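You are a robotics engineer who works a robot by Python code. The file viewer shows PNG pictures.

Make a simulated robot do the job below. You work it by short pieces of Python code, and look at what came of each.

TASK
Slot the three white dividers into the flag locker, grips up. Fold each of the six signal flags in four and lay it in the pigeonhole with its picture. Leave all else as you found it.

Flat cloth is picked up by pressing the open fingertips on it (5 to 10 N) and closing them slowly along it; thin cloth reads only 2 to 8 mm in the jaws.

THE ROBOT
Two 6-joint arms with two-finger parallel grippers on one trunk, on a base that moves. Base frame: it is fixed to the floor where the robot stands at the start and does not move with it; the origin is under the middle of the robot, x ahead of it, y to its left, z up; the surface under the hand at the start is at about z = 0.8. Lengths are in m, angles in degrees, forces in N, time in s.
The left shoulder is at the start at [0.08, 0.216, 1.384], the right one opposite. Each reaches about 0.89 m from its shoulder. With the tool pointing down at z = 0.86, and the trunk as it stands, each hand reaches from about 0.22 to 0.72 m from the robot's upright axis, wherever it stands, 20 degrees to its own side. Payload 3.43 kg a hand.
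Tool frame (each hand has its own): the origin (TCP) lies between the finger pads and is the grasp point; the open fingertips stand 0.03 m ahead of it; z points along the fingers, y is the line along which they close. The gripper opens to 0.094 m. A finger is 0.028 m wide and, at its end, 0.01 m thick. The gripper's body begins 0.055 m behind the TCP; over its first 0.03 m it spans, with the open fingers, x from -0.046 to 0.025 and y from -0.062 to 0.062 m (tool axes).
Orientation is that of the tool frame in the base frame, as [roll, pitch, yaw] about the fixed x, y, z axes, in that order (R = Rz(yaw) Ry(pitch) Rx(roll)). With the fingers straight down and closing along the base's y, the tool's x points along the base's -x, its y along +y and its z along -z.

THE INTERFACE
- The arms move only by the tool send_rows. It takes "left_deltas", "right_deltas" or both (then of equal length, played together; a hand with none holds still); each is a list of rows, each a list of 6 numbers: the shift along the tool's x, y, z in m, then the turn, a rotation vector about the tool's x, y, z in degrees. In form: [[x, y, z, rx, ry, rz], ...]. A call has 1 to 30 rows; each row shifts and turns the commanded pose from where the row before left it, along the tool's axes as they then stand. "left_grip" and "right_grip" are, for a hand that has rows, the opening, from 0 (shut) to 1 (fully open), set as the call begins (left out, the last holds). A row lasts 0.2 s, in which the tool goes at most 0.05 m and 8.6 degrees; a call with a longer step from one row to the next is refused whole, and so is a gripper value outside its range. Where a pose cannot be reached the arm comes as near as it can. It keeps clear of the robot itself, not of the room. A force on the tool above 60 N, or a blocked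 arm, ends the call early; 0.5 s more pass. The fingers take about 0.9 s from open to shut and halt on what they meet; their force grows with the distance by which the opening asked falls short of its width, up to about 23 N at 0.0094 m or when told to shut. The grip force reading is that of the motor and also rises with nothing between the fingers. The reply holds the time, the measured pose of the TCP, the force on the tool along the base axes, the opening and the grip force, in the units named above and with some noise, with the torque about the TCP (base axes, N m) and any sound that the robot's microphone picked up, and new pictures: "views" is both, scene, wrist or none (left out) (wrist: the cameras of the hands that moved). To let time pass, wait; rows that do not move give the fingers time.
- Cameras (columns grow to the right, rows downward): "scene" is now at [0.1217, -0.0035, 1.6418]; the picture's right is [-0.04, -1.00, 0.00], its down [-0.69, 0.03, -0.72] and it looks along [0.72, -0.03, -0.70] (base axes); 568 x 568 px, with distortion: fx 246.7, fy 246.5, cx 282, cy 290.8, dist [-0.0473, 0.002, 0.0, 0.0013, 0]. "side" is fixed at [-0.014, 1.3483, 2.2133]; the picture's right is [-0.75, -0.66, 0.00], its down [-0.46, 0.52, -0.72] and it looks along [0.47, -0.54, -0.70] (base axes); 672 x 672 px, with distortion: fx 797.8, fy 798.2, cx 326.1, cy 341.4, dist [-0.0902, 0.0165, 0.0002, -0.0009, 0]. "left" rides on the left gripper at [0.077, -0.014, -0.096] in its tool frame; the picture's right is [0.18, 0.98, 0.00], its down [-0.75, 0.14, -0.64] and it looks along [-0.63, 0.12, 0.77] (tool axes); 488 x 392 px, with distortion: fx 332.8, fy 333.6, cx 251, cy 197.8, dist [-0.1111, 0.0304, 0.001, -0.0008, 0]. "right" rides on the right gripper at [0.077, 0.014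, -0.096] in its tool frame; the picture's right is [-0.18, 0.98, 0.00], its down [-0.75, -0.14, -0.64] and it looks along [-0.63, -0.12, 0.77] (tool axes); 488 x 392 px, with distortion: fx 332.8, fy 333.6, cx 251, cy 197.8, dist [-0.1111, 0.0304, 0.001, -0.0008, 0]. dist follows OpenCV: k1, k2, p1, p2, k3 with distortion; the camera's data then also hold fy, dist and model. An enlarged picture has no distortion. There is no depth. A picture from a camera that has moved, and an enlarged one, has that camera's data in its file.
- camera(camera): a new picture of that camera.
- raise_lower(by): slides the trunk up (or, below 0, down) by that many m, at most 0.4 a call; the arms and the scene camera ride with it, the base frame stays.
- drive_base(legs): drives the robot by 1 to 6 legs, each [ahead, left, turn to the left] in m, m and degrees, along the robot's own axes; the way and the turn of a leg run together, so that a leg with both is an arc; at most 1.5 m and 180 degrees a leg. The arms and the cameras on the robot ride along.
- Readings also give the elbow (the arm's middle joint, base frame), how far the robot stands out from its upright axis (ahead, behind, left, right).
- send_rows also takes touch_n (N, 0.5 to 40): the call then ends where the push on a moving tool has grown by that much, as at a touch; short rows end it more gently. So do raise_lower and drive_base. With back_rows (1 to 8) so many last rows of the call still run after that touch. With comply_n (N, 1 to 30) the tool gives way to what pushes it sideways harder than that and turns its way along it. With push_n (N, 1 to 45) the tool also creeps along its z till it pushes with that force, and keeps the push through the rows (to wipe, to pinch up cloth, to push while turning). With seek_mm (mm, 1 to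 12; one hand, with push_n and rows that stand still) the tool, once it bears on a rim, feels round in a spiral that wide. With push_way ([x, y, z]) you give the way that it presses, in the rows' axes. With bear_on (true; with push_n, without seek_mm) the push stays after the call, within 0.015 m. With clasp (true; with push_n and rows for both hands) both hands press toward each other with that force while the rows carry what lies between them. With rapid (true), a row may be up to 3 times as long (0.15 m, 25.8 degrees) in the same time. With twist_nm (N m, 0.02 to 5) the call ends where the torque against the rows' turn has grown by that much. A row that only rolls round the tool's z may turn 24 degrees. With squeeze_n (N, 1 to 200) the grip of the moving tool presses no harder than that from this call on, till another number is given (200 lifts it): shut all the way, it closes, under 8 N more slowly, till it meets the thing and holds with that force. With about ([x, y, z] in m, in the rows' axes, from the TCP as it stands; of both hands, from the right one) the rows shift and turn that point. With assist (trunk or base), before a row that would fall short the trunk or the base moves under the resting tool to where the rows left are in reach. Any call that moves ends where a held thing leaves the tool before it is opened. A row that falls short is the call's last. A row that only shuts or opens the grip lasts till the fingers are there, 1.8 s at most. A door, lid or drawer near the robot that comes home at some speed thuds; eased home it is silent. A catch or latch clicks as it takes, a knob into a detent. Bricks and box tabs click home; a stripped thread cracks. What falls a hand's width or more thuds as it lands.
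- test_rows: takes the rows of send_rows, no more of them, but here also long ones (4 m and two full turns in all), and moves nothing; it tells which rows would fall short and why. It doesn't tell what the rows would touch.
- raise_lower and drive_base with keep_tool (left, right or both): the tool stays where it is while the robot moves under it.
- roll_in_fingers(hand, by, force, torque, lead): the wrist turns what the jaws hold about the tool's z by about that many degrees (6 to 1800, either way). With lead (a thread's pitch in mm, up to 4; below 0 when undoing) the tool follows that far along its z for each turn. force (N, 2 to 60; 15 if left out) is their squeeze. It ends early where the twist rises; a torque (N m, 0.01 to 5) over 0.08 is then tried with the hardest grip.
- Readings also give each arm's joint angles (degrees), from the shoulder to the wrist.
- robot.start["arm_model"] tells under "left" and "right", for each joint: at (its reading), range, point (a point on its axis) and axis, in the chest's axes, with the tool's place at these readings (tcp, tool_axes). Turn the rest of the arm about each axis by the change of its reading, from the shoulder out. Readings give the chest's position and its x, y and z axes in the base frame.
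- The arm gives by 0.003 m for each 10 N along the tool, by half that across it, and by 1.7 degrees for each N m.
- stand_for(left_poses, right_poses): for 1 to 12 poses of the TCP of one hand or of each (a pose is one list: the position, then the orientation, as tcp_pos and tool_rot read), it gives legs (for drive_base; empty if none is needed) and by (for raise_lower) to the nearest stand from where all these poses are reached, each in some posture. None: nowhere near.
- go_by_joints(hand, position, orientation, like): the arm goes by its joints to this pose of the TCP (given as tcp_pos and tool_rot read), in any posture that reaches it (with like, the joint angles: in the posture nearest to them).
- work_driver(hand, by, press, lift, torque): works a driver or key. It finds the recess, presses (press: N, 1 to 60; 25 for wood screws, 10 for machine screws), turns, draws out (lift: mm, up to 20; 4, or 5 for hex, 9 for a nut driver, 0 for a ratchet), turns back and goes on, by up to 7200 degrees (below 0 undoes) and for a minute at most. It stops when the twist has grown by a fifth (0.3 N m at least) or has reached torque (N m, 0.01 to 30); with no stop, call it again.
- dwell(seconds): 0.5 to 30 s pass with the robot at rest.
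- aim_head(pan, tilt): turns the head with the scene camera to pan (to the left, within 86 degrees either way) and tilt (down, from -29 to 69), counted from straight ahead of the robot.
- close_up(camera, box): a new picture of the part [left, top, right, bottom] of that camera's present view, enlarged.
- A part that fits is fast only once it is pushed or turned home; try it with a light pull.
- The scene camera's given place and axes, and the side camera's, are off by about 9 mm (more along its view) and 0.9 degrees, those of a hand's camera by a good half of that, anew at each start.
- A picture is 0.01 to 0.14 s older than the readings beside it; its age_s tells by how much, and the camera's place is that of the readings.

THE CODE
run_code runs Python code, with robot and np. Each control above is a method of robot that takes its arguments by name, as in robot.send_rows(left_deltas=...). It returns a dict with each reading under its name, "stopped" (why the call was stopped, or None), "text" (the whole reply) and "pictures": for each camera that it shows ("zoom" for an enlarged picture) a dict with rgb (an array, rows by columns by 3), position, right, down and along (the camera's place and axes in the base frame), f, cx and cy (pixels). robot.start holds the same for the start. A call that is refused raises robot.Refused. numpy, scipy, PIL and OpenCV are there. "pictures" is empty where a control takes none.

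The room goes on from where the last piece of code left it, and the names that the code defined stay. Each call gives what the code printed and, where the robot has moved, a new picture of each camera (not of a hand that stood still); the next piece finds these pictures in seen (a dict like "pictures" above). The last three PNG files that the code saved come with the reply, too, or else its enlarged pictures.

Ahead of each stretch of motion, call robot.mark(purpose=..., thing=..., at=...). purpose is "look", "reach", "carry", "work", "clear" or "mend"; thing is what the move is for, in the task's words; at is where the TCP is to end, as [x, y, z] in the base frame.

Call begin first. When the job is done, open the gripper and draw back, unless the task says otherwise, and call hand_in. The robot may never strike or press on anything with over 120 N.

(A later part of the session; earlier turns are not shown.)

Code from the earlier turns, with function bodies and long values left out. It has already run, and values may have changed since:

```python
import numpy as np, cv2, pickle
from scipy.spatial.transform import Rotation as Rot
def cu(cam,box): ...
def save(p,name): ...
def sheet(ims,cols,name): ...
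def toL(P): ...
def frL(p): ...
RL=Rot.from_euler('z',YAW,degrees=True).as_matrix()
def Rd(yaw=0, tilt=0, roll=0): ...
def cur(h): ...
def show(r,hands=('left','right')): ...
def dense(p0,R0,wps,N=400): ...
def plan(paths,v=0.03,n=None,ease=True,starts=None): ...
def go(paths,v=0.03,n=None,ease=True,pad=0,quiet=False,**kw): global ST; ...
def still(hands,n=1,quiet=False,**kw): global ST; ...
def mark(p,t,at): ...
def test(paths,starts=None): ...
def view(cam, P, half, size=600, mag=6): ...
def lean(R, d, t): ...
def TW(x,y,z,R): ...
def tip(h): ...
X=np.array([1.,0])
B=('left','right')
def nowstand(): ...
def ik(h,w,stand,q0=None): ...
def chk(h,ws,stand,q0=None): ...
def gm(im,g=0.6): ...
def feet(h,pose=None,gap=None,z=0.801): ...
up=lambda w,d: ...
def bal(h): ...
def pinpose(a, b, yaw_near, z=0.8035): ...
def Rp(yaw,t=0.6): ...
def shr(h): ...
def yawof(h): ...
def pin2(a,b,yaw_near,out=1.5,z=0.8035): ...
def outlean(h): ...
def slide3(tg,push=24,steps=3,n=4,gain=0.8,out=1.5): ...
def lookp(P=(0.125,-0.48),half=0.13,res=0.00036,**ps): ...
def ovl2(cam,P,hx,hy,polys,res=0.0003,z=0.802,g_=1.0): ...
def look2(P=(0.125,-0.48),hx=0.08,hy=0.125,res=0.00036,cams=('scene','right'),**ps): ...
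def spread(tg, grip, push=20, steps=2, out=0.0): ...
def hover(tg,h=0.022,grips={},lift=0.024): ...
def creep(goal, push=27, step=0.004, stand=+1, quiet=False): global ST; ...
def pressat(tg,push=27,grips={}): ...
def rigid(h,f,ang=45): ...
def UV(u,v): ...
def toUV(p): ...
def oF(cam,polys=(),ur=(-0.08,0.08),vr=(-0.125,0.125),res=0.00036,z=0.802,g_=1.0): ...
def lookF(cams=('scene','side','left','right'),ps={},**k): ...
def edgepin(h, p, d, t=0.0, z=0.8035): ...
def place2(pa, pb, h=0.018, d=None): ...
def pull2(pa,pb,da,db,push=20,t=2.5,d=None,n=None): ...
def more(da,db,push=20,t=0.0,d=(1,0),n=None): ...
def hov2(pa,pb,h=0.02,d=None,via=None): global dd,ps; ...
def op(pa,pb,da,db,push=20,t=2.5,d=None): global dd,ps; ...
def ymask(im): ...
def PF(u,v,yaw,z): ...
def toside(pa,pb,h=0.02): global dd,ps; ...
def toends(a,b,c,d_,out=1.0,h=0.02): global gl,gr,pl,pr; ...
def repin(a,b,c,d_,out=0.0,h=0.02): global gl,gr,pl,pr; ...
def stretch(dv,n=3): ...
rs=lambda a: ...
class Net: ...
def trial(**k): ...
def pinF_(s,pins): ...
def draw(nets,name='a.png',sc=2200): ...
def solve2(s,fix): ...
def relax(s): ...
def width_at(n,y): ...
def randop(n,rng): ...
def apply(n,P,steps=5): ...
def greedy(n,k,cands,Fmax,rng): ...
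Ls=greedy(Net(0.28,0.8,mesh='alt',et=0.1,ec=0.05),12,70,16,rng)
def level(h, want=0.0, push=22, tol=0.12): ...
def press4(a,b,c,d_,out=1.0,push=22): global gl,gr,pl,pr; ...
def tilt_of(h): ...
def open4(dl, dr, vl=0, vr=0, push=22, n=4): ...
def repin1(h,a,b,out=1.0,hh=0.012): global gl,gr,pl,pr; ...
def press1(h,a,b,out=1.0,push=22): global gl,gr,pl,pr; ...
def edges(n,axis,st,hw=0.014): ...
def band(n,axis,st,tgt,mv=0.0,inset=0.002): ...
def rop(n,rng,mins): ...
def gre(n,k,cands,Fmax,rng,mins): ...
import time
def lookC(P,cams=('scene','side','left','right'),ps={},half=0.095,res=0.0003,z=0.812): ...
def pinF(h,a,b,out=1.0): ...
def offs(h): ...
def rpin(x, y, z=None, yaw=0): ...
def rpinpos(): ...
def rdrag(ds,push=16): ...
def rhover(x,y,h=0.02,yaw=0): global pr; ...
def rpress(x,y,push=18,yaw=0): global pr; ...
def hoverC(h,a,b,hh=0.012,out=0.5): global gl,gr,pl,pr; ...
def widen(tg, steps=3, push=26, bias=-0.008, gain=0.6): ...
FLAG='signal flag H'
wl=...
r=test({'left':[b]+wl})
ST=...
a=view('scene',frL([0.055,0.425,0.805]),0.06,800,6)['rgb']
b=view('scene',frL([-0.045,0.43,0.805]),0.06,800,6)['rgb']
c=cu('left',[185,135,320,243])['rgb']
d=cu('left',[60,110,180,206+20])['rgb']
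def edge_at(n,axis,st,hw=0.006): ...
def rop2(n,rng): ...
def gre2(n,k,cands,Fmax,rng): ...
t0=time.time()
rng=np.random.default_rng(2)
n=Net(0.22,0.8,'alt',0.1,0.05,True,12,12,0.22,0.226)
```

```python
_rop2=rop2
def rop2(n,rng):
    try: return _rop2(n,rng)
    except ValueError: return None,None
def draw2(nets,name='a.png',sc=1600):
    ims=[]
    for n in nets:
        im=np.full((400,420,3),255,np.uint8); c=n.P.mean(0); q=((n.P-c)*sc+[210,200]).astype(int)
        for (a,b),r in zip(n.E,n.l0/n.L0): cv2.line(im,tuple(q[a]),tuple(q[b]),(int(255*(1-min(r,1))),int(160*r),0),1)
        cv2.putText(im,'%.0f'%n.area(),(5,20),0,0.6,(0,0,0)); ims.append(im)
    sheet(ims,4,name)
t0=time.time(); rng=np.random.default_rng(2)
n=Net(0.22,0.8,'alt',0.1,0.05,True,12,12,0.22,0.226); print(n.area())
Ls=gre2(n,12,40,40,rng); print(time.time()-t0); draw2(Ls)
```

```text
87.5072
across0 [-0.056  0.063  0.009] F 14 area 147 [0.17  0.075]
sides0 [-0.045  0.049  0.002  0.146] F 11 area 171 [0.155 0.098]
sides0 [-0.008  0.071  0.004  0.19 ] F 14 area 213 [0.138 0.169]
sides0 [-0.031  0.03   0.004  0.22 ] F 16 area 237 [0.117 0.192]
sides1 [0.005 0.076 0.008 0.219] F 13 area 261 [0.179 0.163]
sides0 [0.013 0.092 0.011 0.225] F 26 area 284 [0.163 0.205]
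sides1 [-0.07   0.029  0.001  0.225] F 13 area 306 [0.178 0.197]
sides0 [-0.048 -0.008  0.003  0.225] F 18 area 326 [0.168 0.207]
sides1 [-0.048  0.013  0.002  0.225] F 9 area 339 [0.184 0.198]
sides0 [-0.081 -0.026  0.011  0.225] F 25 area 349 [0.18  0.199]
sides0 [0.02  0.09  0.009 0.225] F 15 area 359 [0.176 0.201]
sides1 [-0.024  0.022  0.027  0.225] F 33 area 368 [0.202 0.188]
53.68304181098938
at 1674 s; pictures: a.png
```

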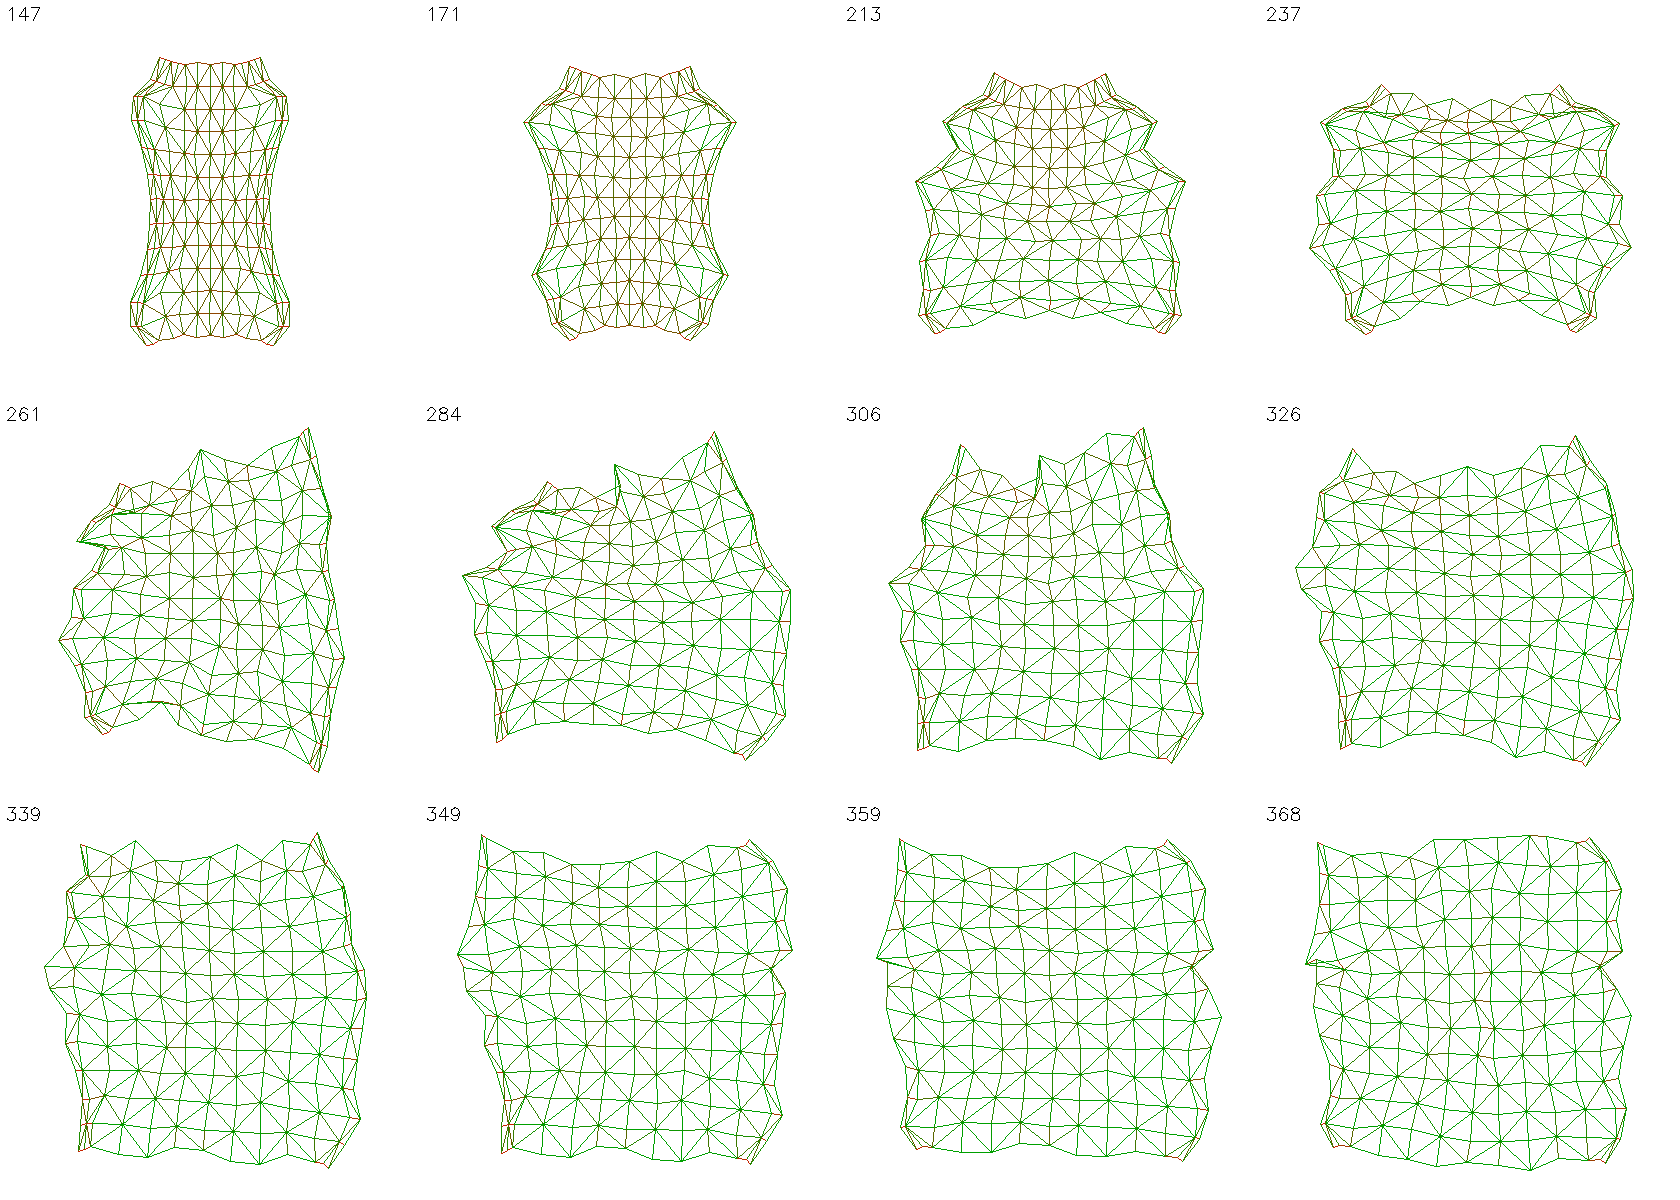

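```python
ZP=0.8035
def lpin(x,y,z=None): return TW(x,y+0.052,z or ZP,Rd(0))
def lookH(cams=('scene','left','right'),ps={},P=(0.02,0.42),hx=0.135,hy=0.135,res=0.00042):
    pol=sum([feet(h,ps.get(h)) for h in B],[])
    sheet([ovl2(c,P,hx,hy,pol,res,g_=(0.65 if c=='right' else 0.9)) for c in cams],len(cams),'b.png')
pl=lpin(-0.076,0.463); pr=TW(-0.088,0.396,ZP,Rd(90))
wl=[TW(-0.01,0.515,0.862,Rd(-65)),TW(-0.05,0.517,0.848,Rd(-25)),up(pl,0.03),up(pl,0.02)]
wr=[TW(0.01,0.27,0.90,lean(Rd(90),X,4)),TW(-0.045,0.34,0.885,lean(Rd(90),X,4)),TW(-0.082,0.385,0.845,Rd(90)),up(pr,0.02)]
r=test({'left':wl,'right':wr}); chk('left',[pl,lpin(-0.076,0.51)],nowstand()); chk('right',[pr,TW(-0.088,0.32,ZP,Rd(90))],nowstand())
if r['text'].startswith('every'):
    mark('mend',FLAG,toL(pr[0]))
    go({'left':wl,'right':wr},v=0.03,left_grip=1.0,right_grip=0.03)
    lookH(ps={'left':pl,'right':pr})
```

```text
every row is in reach
left [-0.076  0.515  0.833] J [-25. -15. 112.  -0. -97.  25.] err 0.000 0.0 elbow [-0.37  0.65  1.04]
left [-0.076  0.562  0.833] J [-15. -18. 114.  -0. -96.  15.] err 0.000 0.0 elbow [-0.38  0.64  1.04]
right [-0.088  0.396  0.833] J [-42.  -9. 106.   0. -98. -48.] err 0.000 0.0 elbow [-0.32  0.18  1.03]
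right [-0.088  0.32   0.833] J [-29. -16. 113.   0. -97. -61.] err 0.000 0.0 elbow [-0.37  0.16  1.04]
t=1678.4 stop=None H=1.396 base=[0.4174, 1.0543, -3.0]
 left L=[-0.077   0.5153  0.8528] rot=[-180.0, 0.2, 176.8] F=[0.4, 1.7, -1.9] gap=0.0936 gf=0.0 J=[-25.2, -15.3, 0.0, 115.7, -0.1, -100.2, 25.0]
 right L=[-0.0875  0.3959  0.8526] rot=[-180.0, -0.2, -93.5] F=[1.4, 0.2, 3.2] gap=0.0040 gf=0.1 J=[-42.1, -8.5, 0.0, 109.7, -0.2, -101.4, -47.5]
left joints allow a turn about the tool's z of: [190.0, -140.0]
right joints allow a turn about the tool's z of: [220.0, -120.0]
at 1678 s; pictures: scene, right, left, side, b.png
```

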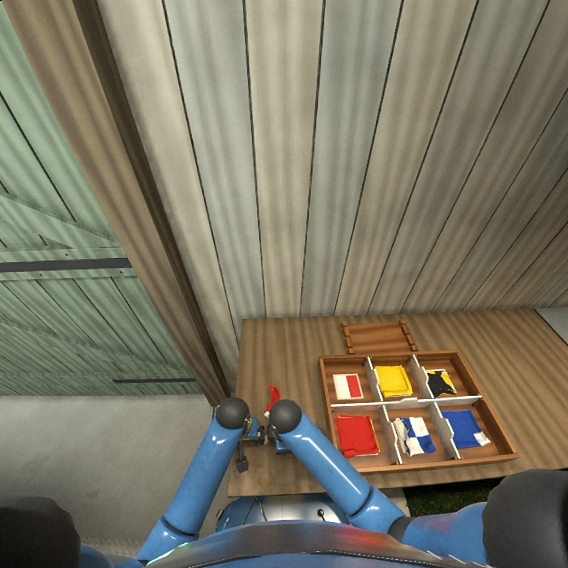

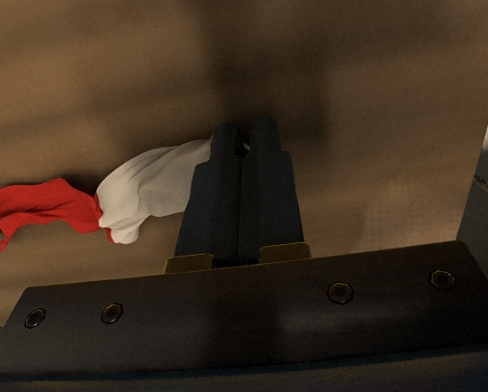

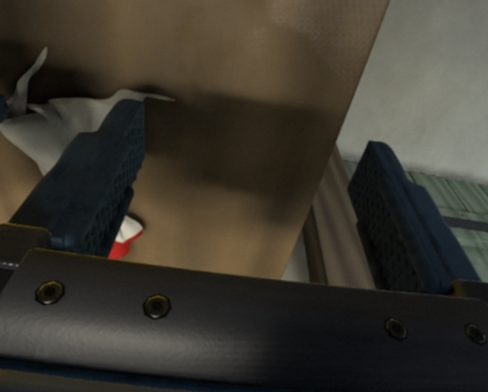

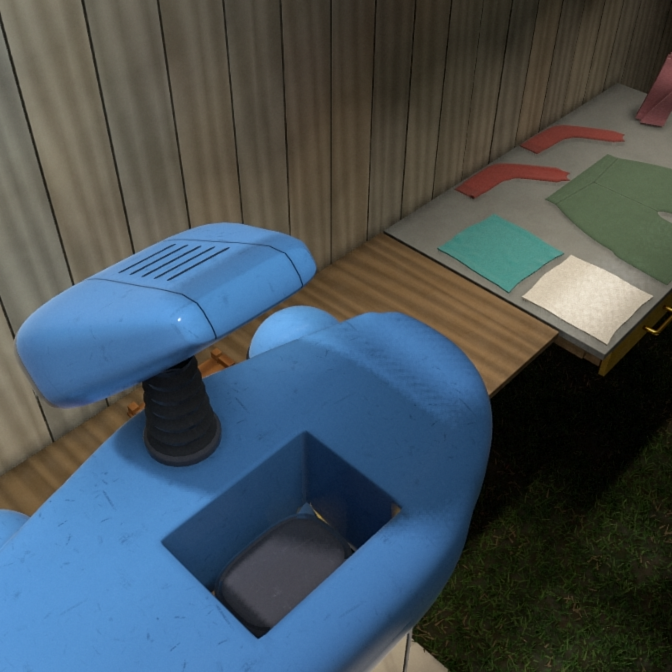

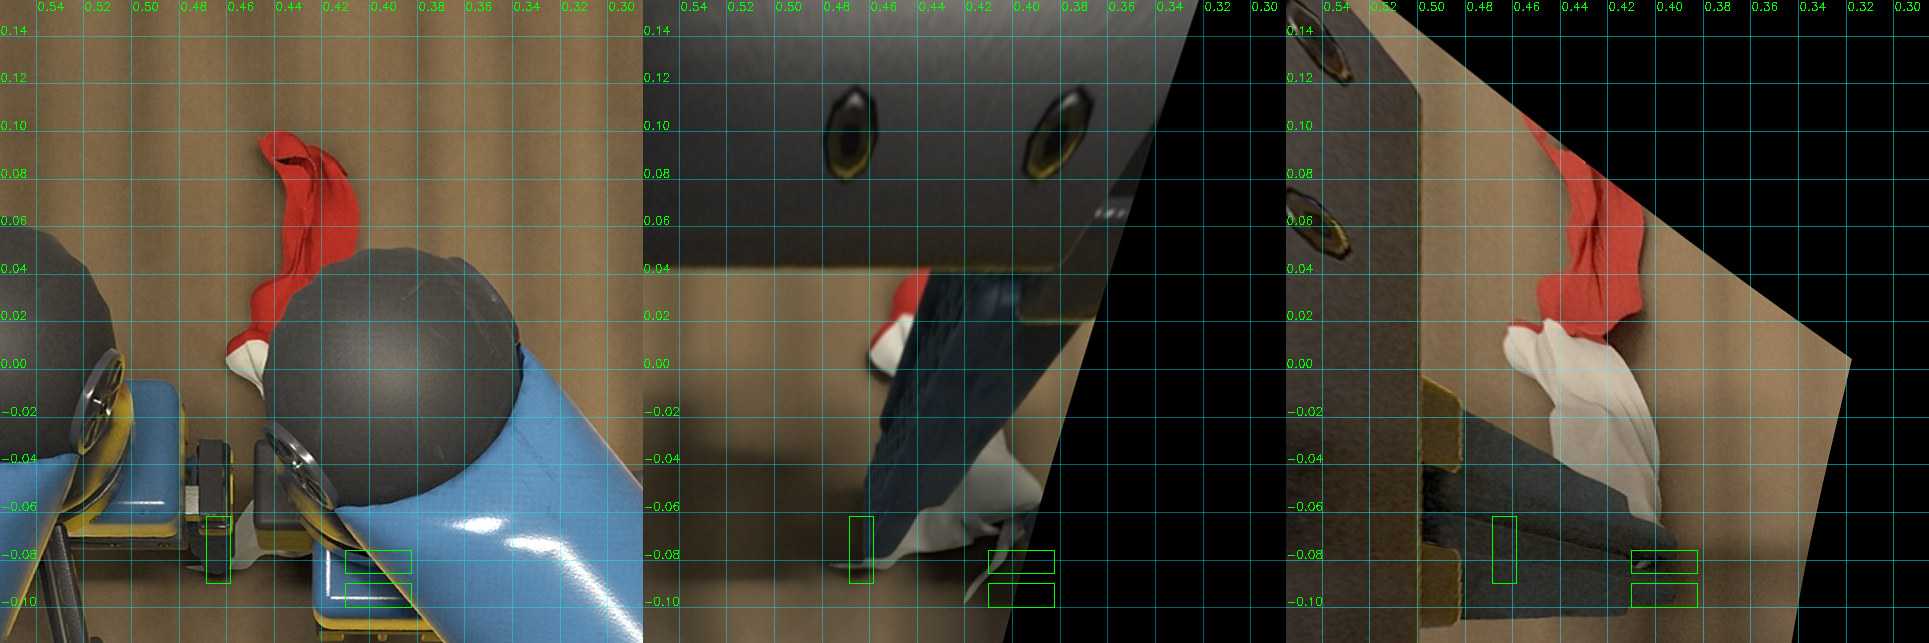

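```python
pl=lpin(-0.077,0.465); pr=TW(-0.087,0.399,ZP,Rd(90))
mark('mend',FLAG,toL(pr[0]))
go({'left':[up(pl,0.008),pl],'right':[up(pr,0.008),pr]},v=0.008,quiet=True)
still(B,4,push_n=16,quiet=True)
def drag2(ds,push=16,n=None,**k):
    w={h:[(cur(h)[0]+RL@np.array([d[0],d[1],0]),cur(h)[1]) for d in L] for h,L in ds.items()}
    mark('mend',FLAG,toL(list(w.values())[0][-1][0])); L=max(np.linalg.norm(x[-1]) for x in ds.values())
    go(w,n=n or max(4,int(L/0.005)),push_n=push,quiet=True,**k)
    for h in ds: print(h,(RL.T@np.array(ST[h+'_ft_force'])).round(1),tip(h).round(4),ST[h+'_finger_gap'])
    if ST['stopped']: print('STOP',ST['stopped'])
drag2({'left':[(0.004,0.03)],'right':[(0.008,-0.055)]})
lookH()
```

```text
left [ 1.7 -3.2 14.8] [-0.0727  0.5437  0.799 ] 0.094
right [ 0.7  5.3 15.8] [-0.078   0.3468  0.801 ] 0.0018
at 1684 s; pictures: scene, right, left, side, b.png
```

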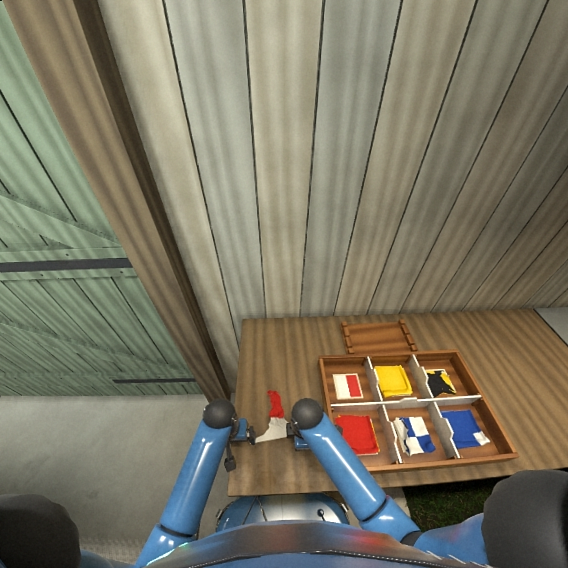

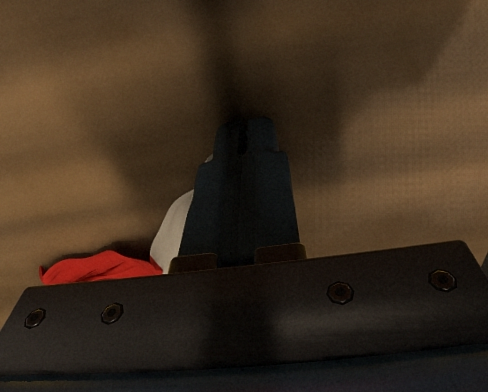

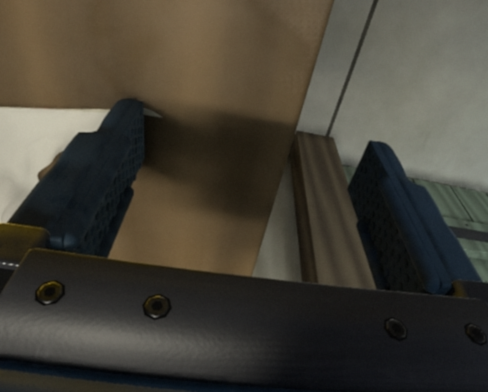

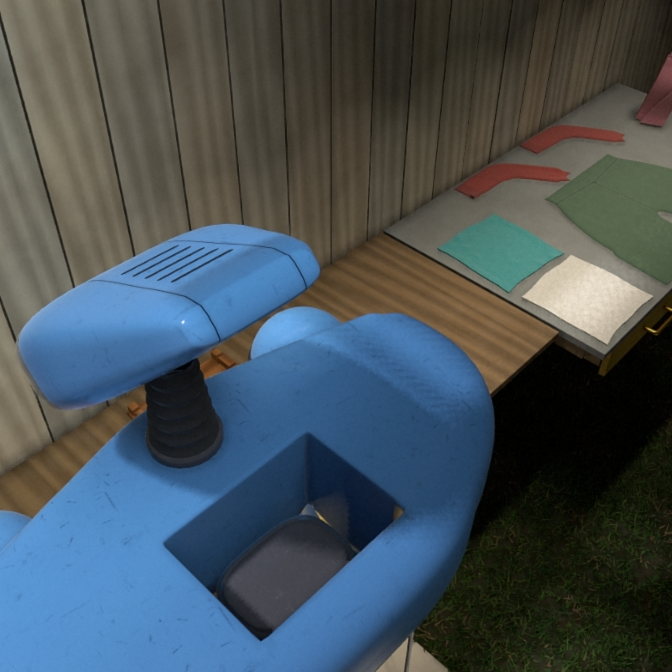

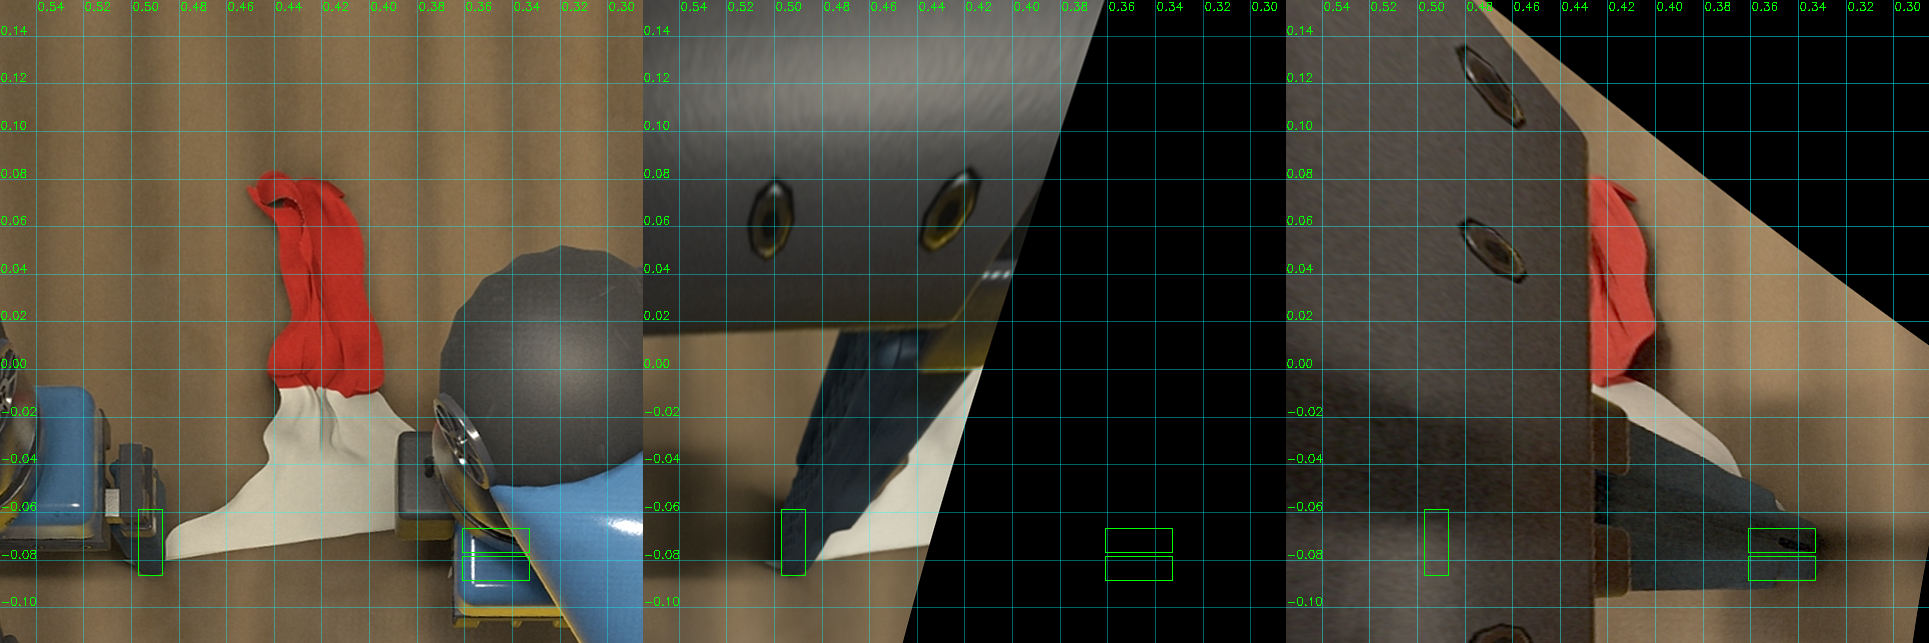

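```python
drag2({'left':[(0.015,0.008)],'right':[(0.013,-0.022)]})
mark('mend',FLAG,[0.0,0.33,0.88])
go({'right':[(cur('right')[0]+[0,0,0.024],cur('right')[1])]},v=0.012,quiet=True)
go({'right':[TW(-0.04,0.322,0.845,Rd(90)),TW(0.0,0.32,0.85,Rd(90))]},v=0.022,right_grip=0.6)
lookH()
save(gm(cv2.resize(cu('right',[110,130,390,300])['rgb'],(1220,980),interpolation=cv2.INTER_CUBIC),0.6),'a.png')
```

```text
left [-4.8 -1.2 17.6] [-0.0601  0.5524  0.7989] 0.094
right [ 0.2  4.2 15.8] [-0.0662  0.3241  0.801 ] 0.0016
t=1688.2 stop=None H=1.396 base=[0.4174, 1.0543, -3.0]
 right L=[0.0001 0.3204 0.8802] rot=[179.7, 0.0, -92.9] F=[-0.9, -0.8, 0.2] gap=0.0564 gf=0.0 J=[-21.9, -2.2, 0.0, 108.2, 0.2, -106.4, -68.1]
right joints allow a turn about the tool's z of: [240.0, -100.0]
at 1688 s; pictures: scene, right, left, side, b.png, a.png
```

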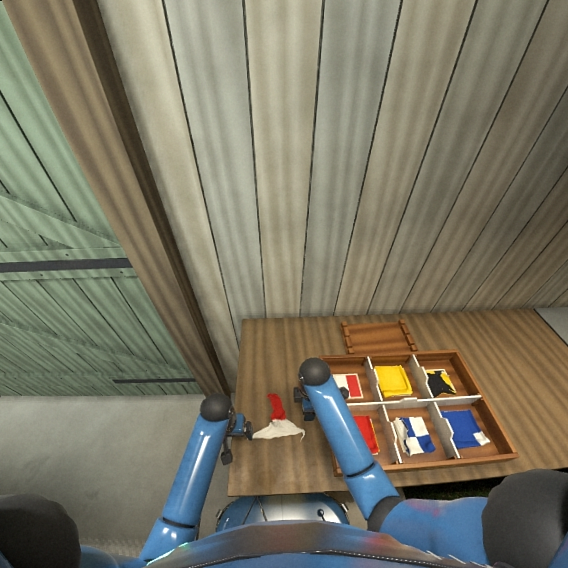

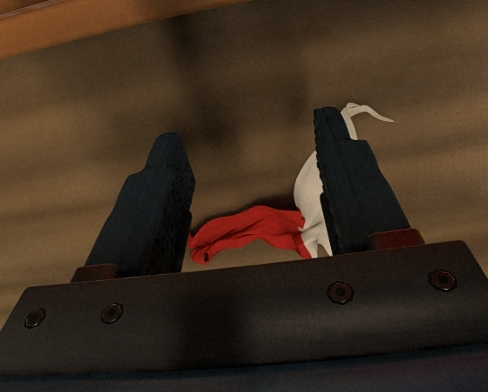

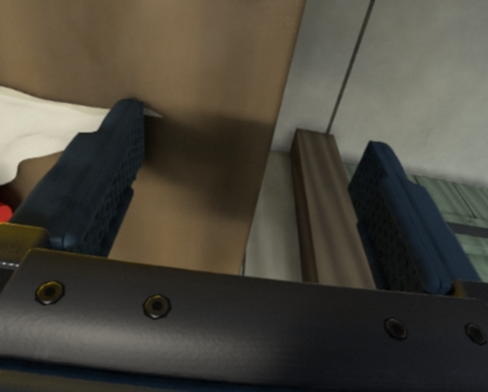

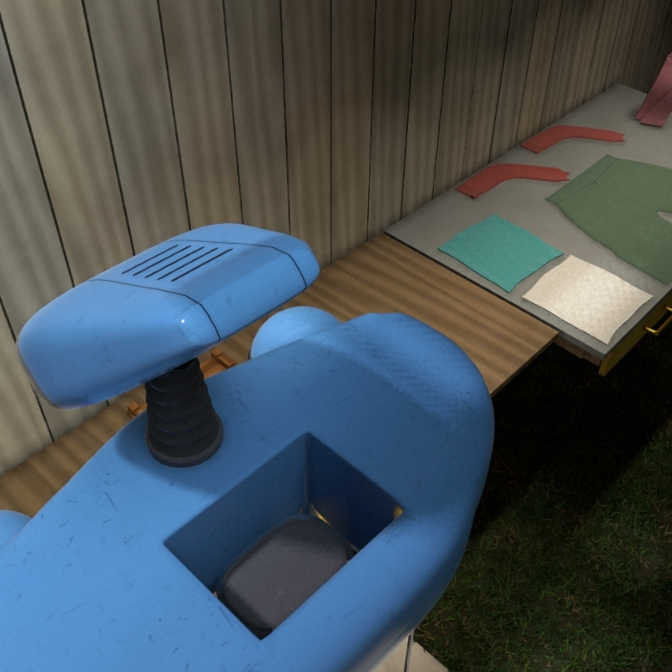

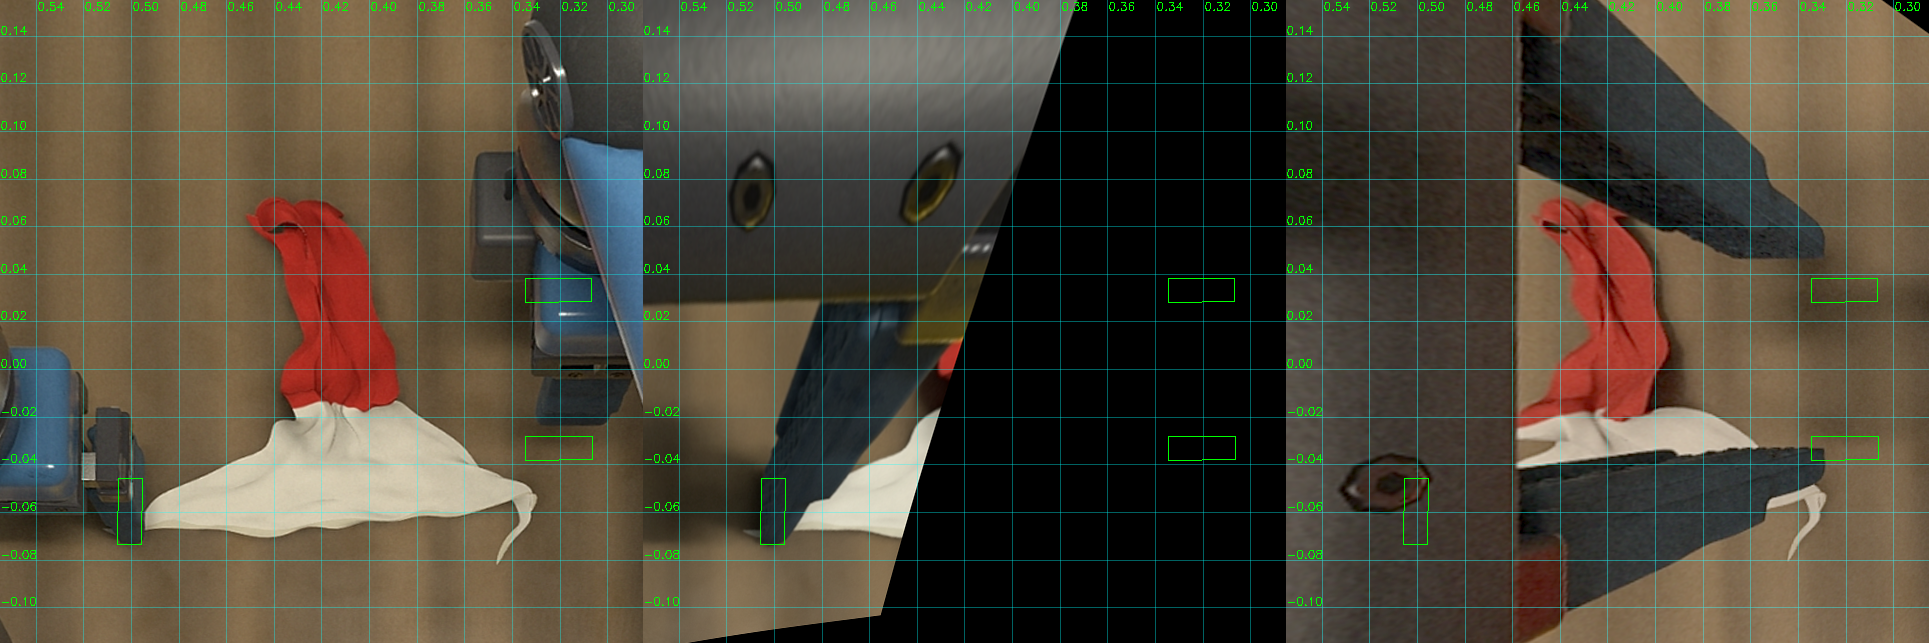

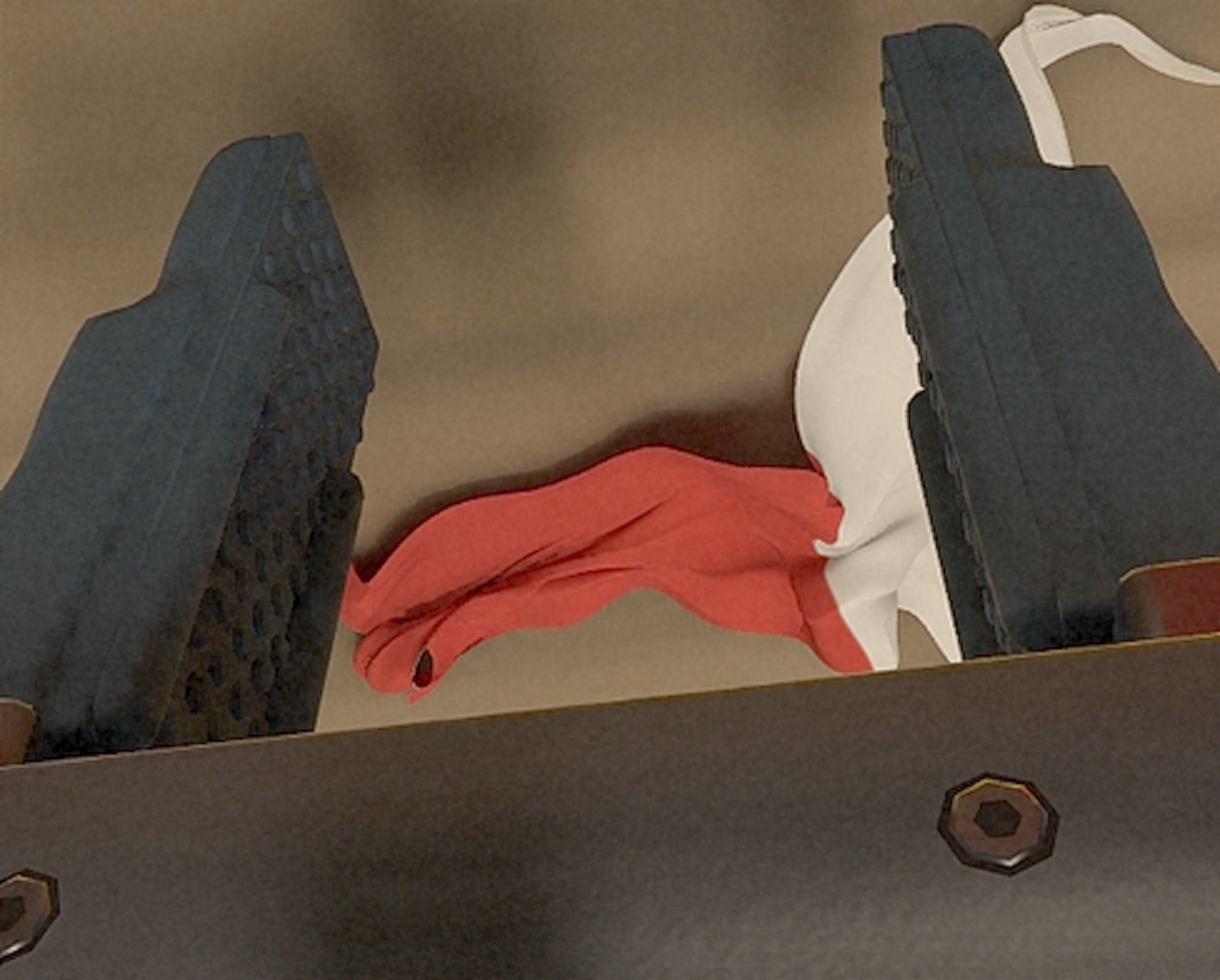

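```python
pl=TW(-0.069,0.42,ZP,Rd(1))
mark('mend',FLAG,toL(pl[0]))
go({'left':[(cur('left')[0]+[0,0,0.026],cur('left')[1])]},v=0.012,quiet=True)
go({'left':[TW(-0.066,0.48,0.826,Rd(0)),up(pl,0.018),up(pl,0.008),pl],'right':[TW(0.02,0.315,0.855,Rd(100)),TW(0.05,0.315,0.86,Rd(115)),TW(0.08,0.32,0.86,Rd(135)),TW(0.1,0.325,0.86,Rd(150))]},v=0.022,quiet=True,right_grip=0.25)
still(['left'],4,push_n=16,quiet=True); bal('left')
p,R=cur('left'); w=[(p+RL@np.array([0.006*f,0.042*f,0]),Rot.from_euler('z',-26*f,degrees=True).as_matrix()@R) for f in(0.5,1)]
mark('mend',FLAG,toL(w[-1][0]))
go({'left':w},n=9,push_n=16)
lookH()
```

```text
left F [-2.1  4.5 18.5] load share to the far/left finger -0.31 tilt 0.10 tip [-0.0688  0.4204  0.8006] gap 0.0936
t=1697.2 stop=None H=1.396 base=[0.4174, 1.0543, -3.0]
 left L=[-0.0621  0.4604  0.8306] rot=[180.0, 0.7, 152.2] F=[-4.0, -2.3, 16.0] gap=0.0930 gf=0.0 J=[-33.4, -9.3, 0.0, 106.4, 0.0, -96.4, 8.5]
left joints allow a turn about the tool's z of: [180.0, -160.0]
at 1697 s; pictures: scene, right, left, side, b.png
```

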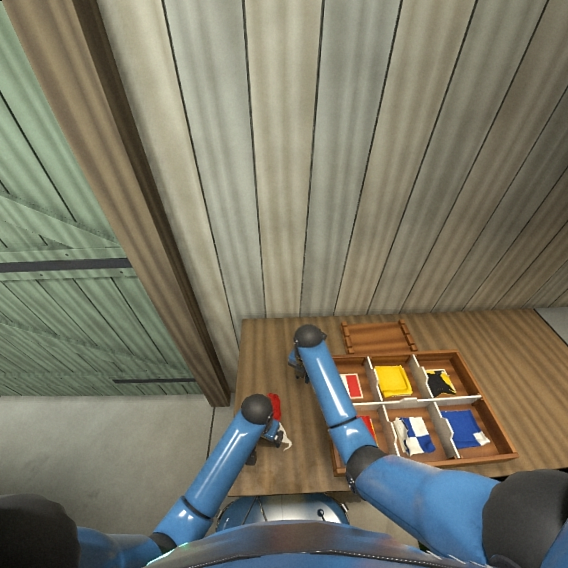

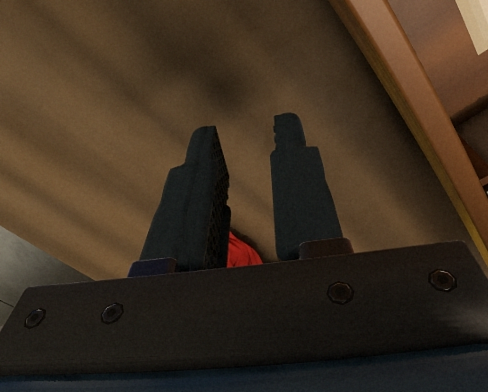

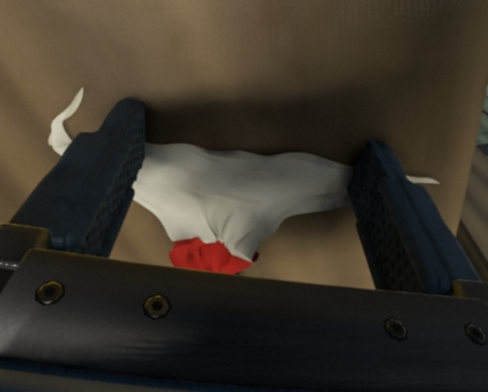

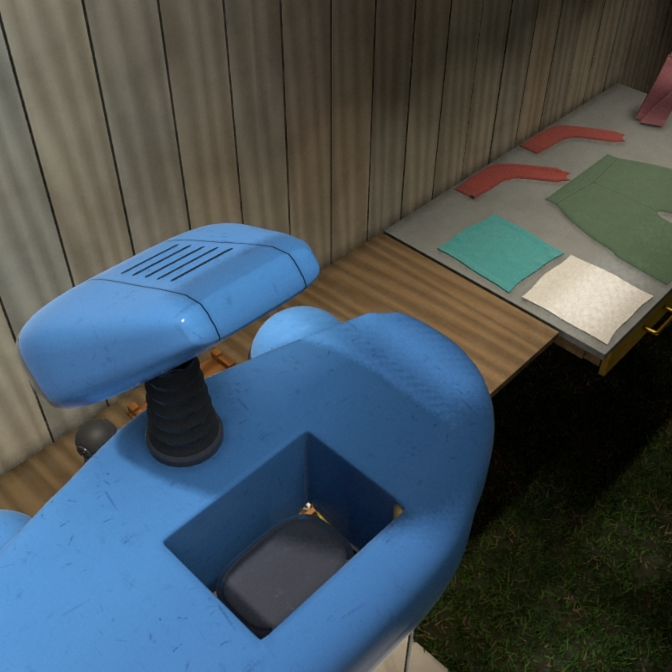

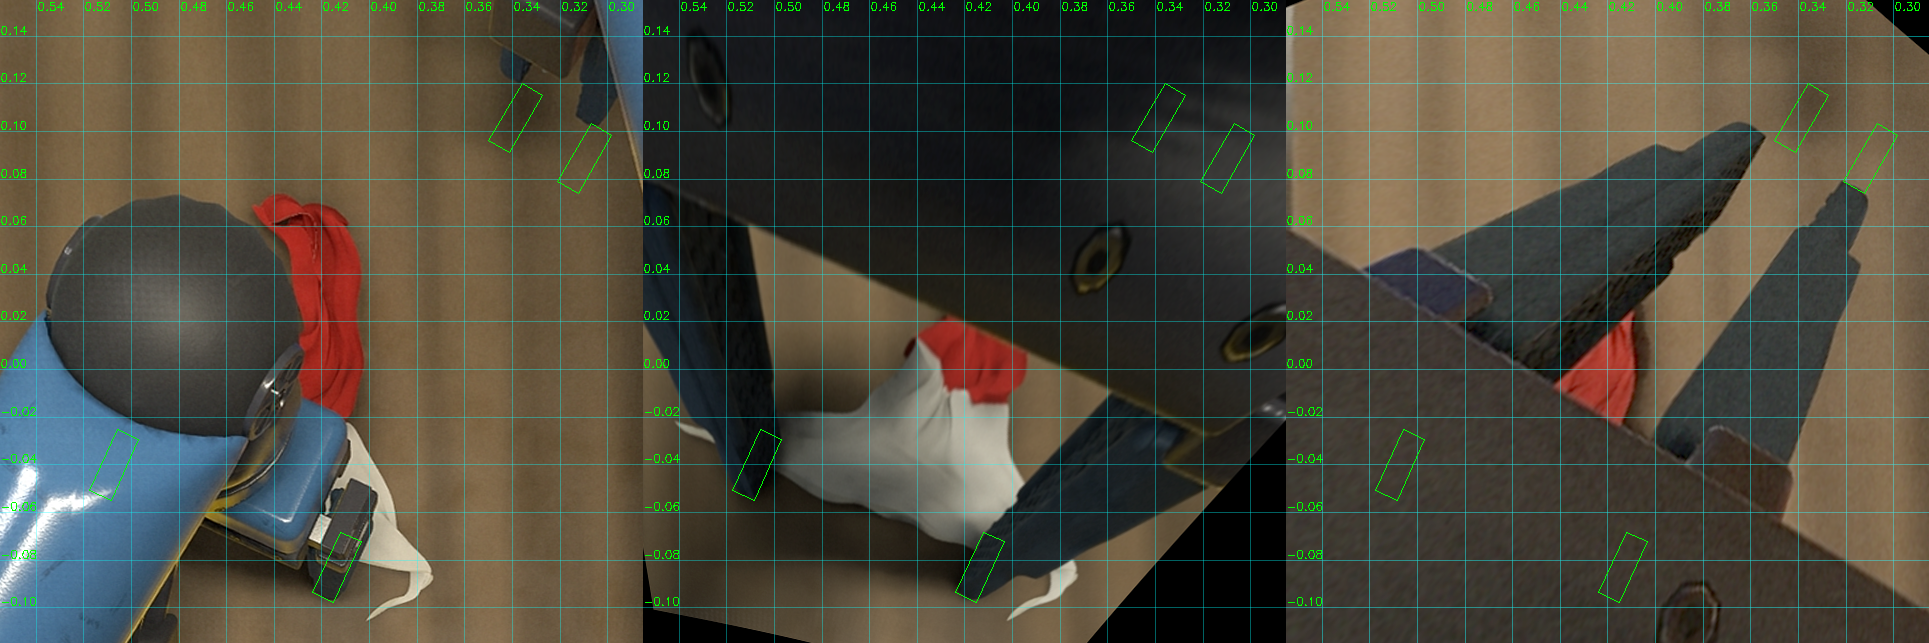

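```python
import inspect, time
lookH()
s=robot.camera(camera='scene')
save(s['pictures']['scene'],'scene.png')
print(tip('left'),tip('right'),yawof('left'),yawof('right'))
print({k:(v if k!='pictures' and k!='text' else None) for k,v in ST.items()})
```

```text
[-0.0618  0.4602  0.8006] [0.097  0.3239 0.8612] -24.684242480054948 -210.48494061317348
{'stopped': None, 'text': None, 'time_s': 1697.2, 'left_tcp_pos': [0.7519, 1.0878, 0.8306], 'left_tool_rot': [180.0, 0.7, 152.2], 'left_ft_force': [-4.0, -2.3, 16.0], 'left_moment': [0.01, -0.54, -0.08], 'left_finger_gap': 0.093, 'left_grasp_force': 0.0, 'left_joint angles': [-33.4, -9.3, 0.0, 106.4, 0.0, -96.4, 8.5], 'left_elbow': [0.493, 1.279, 1.033], 'right_tcp_pos': [0.9033, 0.943, 0.8912], 'right_tool_rot': [179.8, -0.2, -33.6], 'right_ft_force': [0.8, -0.3, -1.7], 'right_moment': [0.1, 0.25, -0.14], 'right_finger_gap': 0.0236, 'right_grasp_force': 0.1, 'right_joint angles': [-17.7, 12.3, 0.0, 92.5, -0.3, -105.0, -131.7], 'right_elbow': [0.598, 0.864, 1.05], "left joints allow a turn about the tool's z of": [180.0, -160.0], 'trunk travel left (down, up)': [-0.728, 0.112], 'robot x, y, heading': [0.4174, 1.0543, -3.0], 'stands out': [0.57, 0.36, 0.34, 0.34], 'chest position': [0.4184, 1.0539, 1.3962], 'chest axes': [[0.9987, -0.0516, 0.0012], [0.0516, 0.9987, 0.0006], [-0.0012, -0.0006, 1.0]], 'head pan, tilt': [-2.2, 44.0], 'pictures': None}
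at 1697 s; pictures: b.png, scene.png
```

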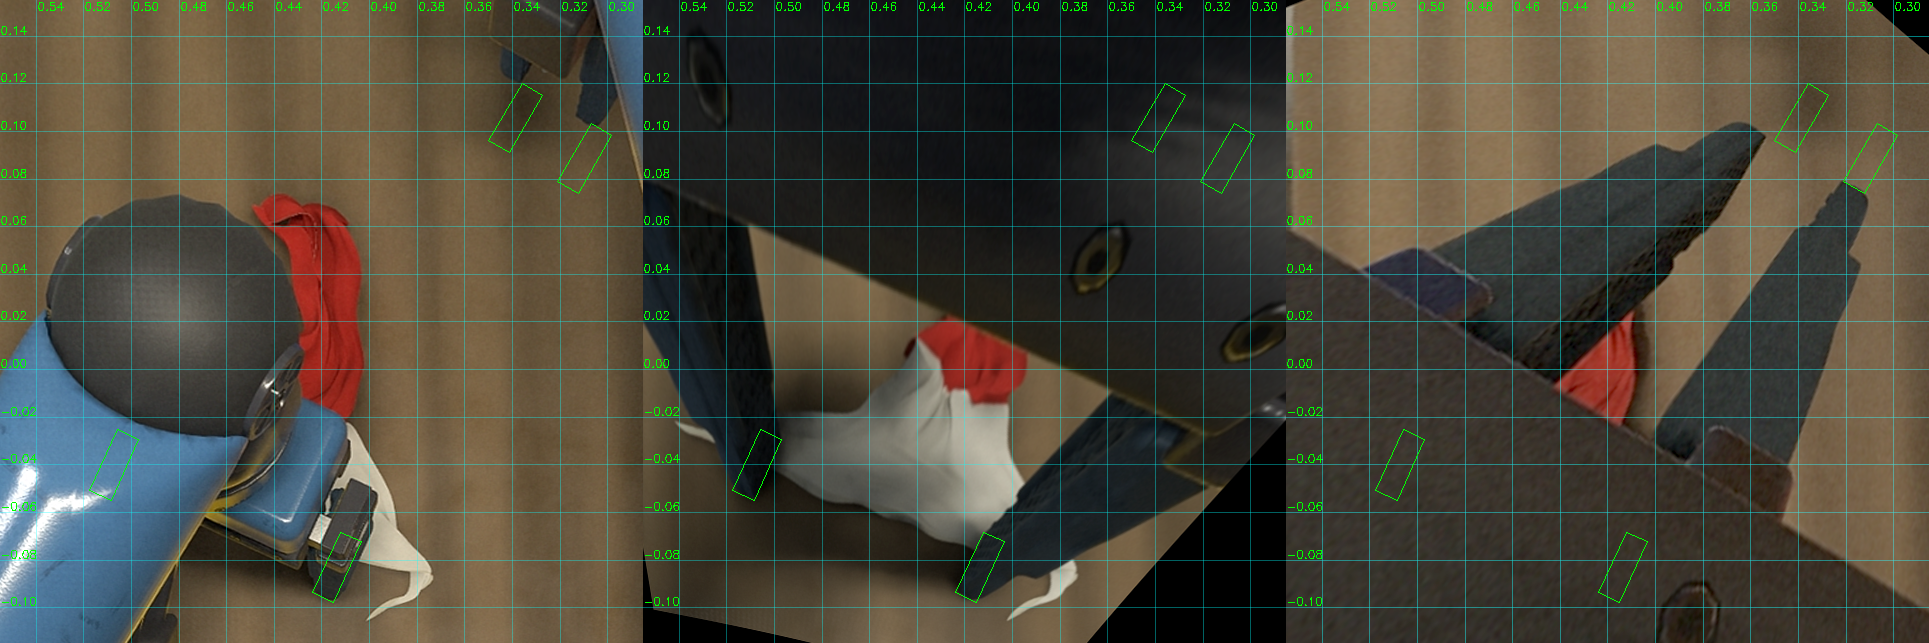

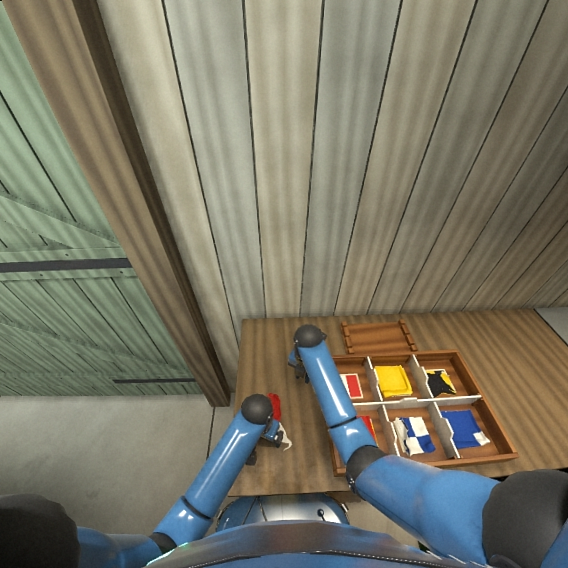

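```python
O=np.array([-0.062,0.460]); th=np.radians(-25); eu=np.array([np.cos(th),np.sin(th)]); ev=np.array([-np.sin(th),np.cos(th)])
print(UV(0.1,0.0), toUV(np.array([0.046,0.419,0.8])))
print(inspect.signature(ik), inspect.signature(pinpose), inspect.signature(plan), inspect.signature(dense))
w=TW(0.046,0.419,0.835,Rd(168))
print(w)
r=test({'right':[w]})
print(toL(np.array(ST['left_elbow'])),toL(np.array(ST['right_elbow'])))
import dis
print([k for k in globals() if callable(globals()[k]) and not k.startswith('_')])
```

```text
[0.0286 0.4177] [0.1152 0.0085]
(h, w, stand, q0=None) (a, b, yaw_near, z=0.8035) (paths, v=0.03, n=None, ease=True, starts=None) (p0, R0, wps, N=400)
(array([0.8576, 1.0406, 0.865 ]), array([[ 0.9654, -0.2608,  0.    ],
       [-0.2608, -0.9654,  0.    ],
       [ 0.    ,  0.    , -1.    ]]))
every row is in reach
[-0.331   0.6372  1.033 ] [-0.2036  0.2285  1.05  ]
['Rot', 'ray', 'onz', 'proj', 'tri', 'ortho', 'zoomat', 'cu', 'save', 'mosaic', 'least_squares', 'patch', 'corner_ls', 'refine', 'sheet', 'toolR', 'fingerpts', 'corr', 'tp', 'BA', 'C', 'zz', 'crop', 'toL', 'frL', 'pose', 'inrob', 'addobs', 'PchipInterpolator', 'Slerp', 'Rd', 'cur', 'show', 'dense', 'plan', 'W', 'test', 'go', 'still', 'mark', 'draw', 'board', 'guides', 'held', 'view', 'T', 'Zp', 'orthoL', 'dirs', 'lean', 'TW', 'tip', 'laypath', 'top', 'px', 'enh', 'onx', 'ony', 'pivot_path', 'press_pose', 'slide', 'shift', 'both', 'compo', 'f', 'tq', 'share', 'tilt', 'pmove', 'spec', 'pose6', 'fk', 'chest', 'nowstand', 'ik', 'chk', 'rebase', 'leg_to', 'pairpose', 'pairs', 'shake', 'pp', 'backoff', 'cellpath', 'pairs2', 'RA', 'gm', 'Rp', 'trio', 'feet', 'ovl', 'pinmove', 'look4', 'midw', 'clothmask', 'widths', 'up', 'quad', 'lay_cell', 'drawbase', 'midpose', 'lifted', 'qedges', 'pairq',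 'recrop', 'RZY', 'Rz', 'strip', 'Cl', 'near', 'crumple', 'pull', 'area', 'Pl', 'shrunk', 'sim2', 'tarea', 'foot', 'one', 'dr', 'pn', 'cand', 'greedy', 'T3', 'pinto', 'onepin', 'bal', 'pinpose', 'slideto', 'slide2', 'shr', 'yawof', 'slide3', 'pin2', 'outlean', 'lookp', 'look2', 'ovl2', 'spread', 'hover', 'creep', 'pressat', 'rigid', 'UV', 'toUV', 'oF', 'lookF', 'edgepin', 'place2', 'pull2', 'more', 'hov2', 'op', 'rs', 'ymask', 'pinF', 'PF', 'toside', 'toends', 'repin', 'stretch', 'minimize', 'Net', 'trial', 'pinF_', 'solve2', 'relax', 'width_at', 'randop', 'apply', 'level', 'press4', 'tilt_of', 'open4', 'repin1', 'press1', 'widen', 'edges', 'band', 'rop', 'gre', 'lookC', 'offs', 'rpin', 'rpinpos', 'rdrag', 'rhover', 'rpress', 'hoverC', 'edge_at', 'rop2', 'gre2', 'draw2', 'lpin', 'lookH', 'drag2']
at 1697 s; pictures: scene, side
```

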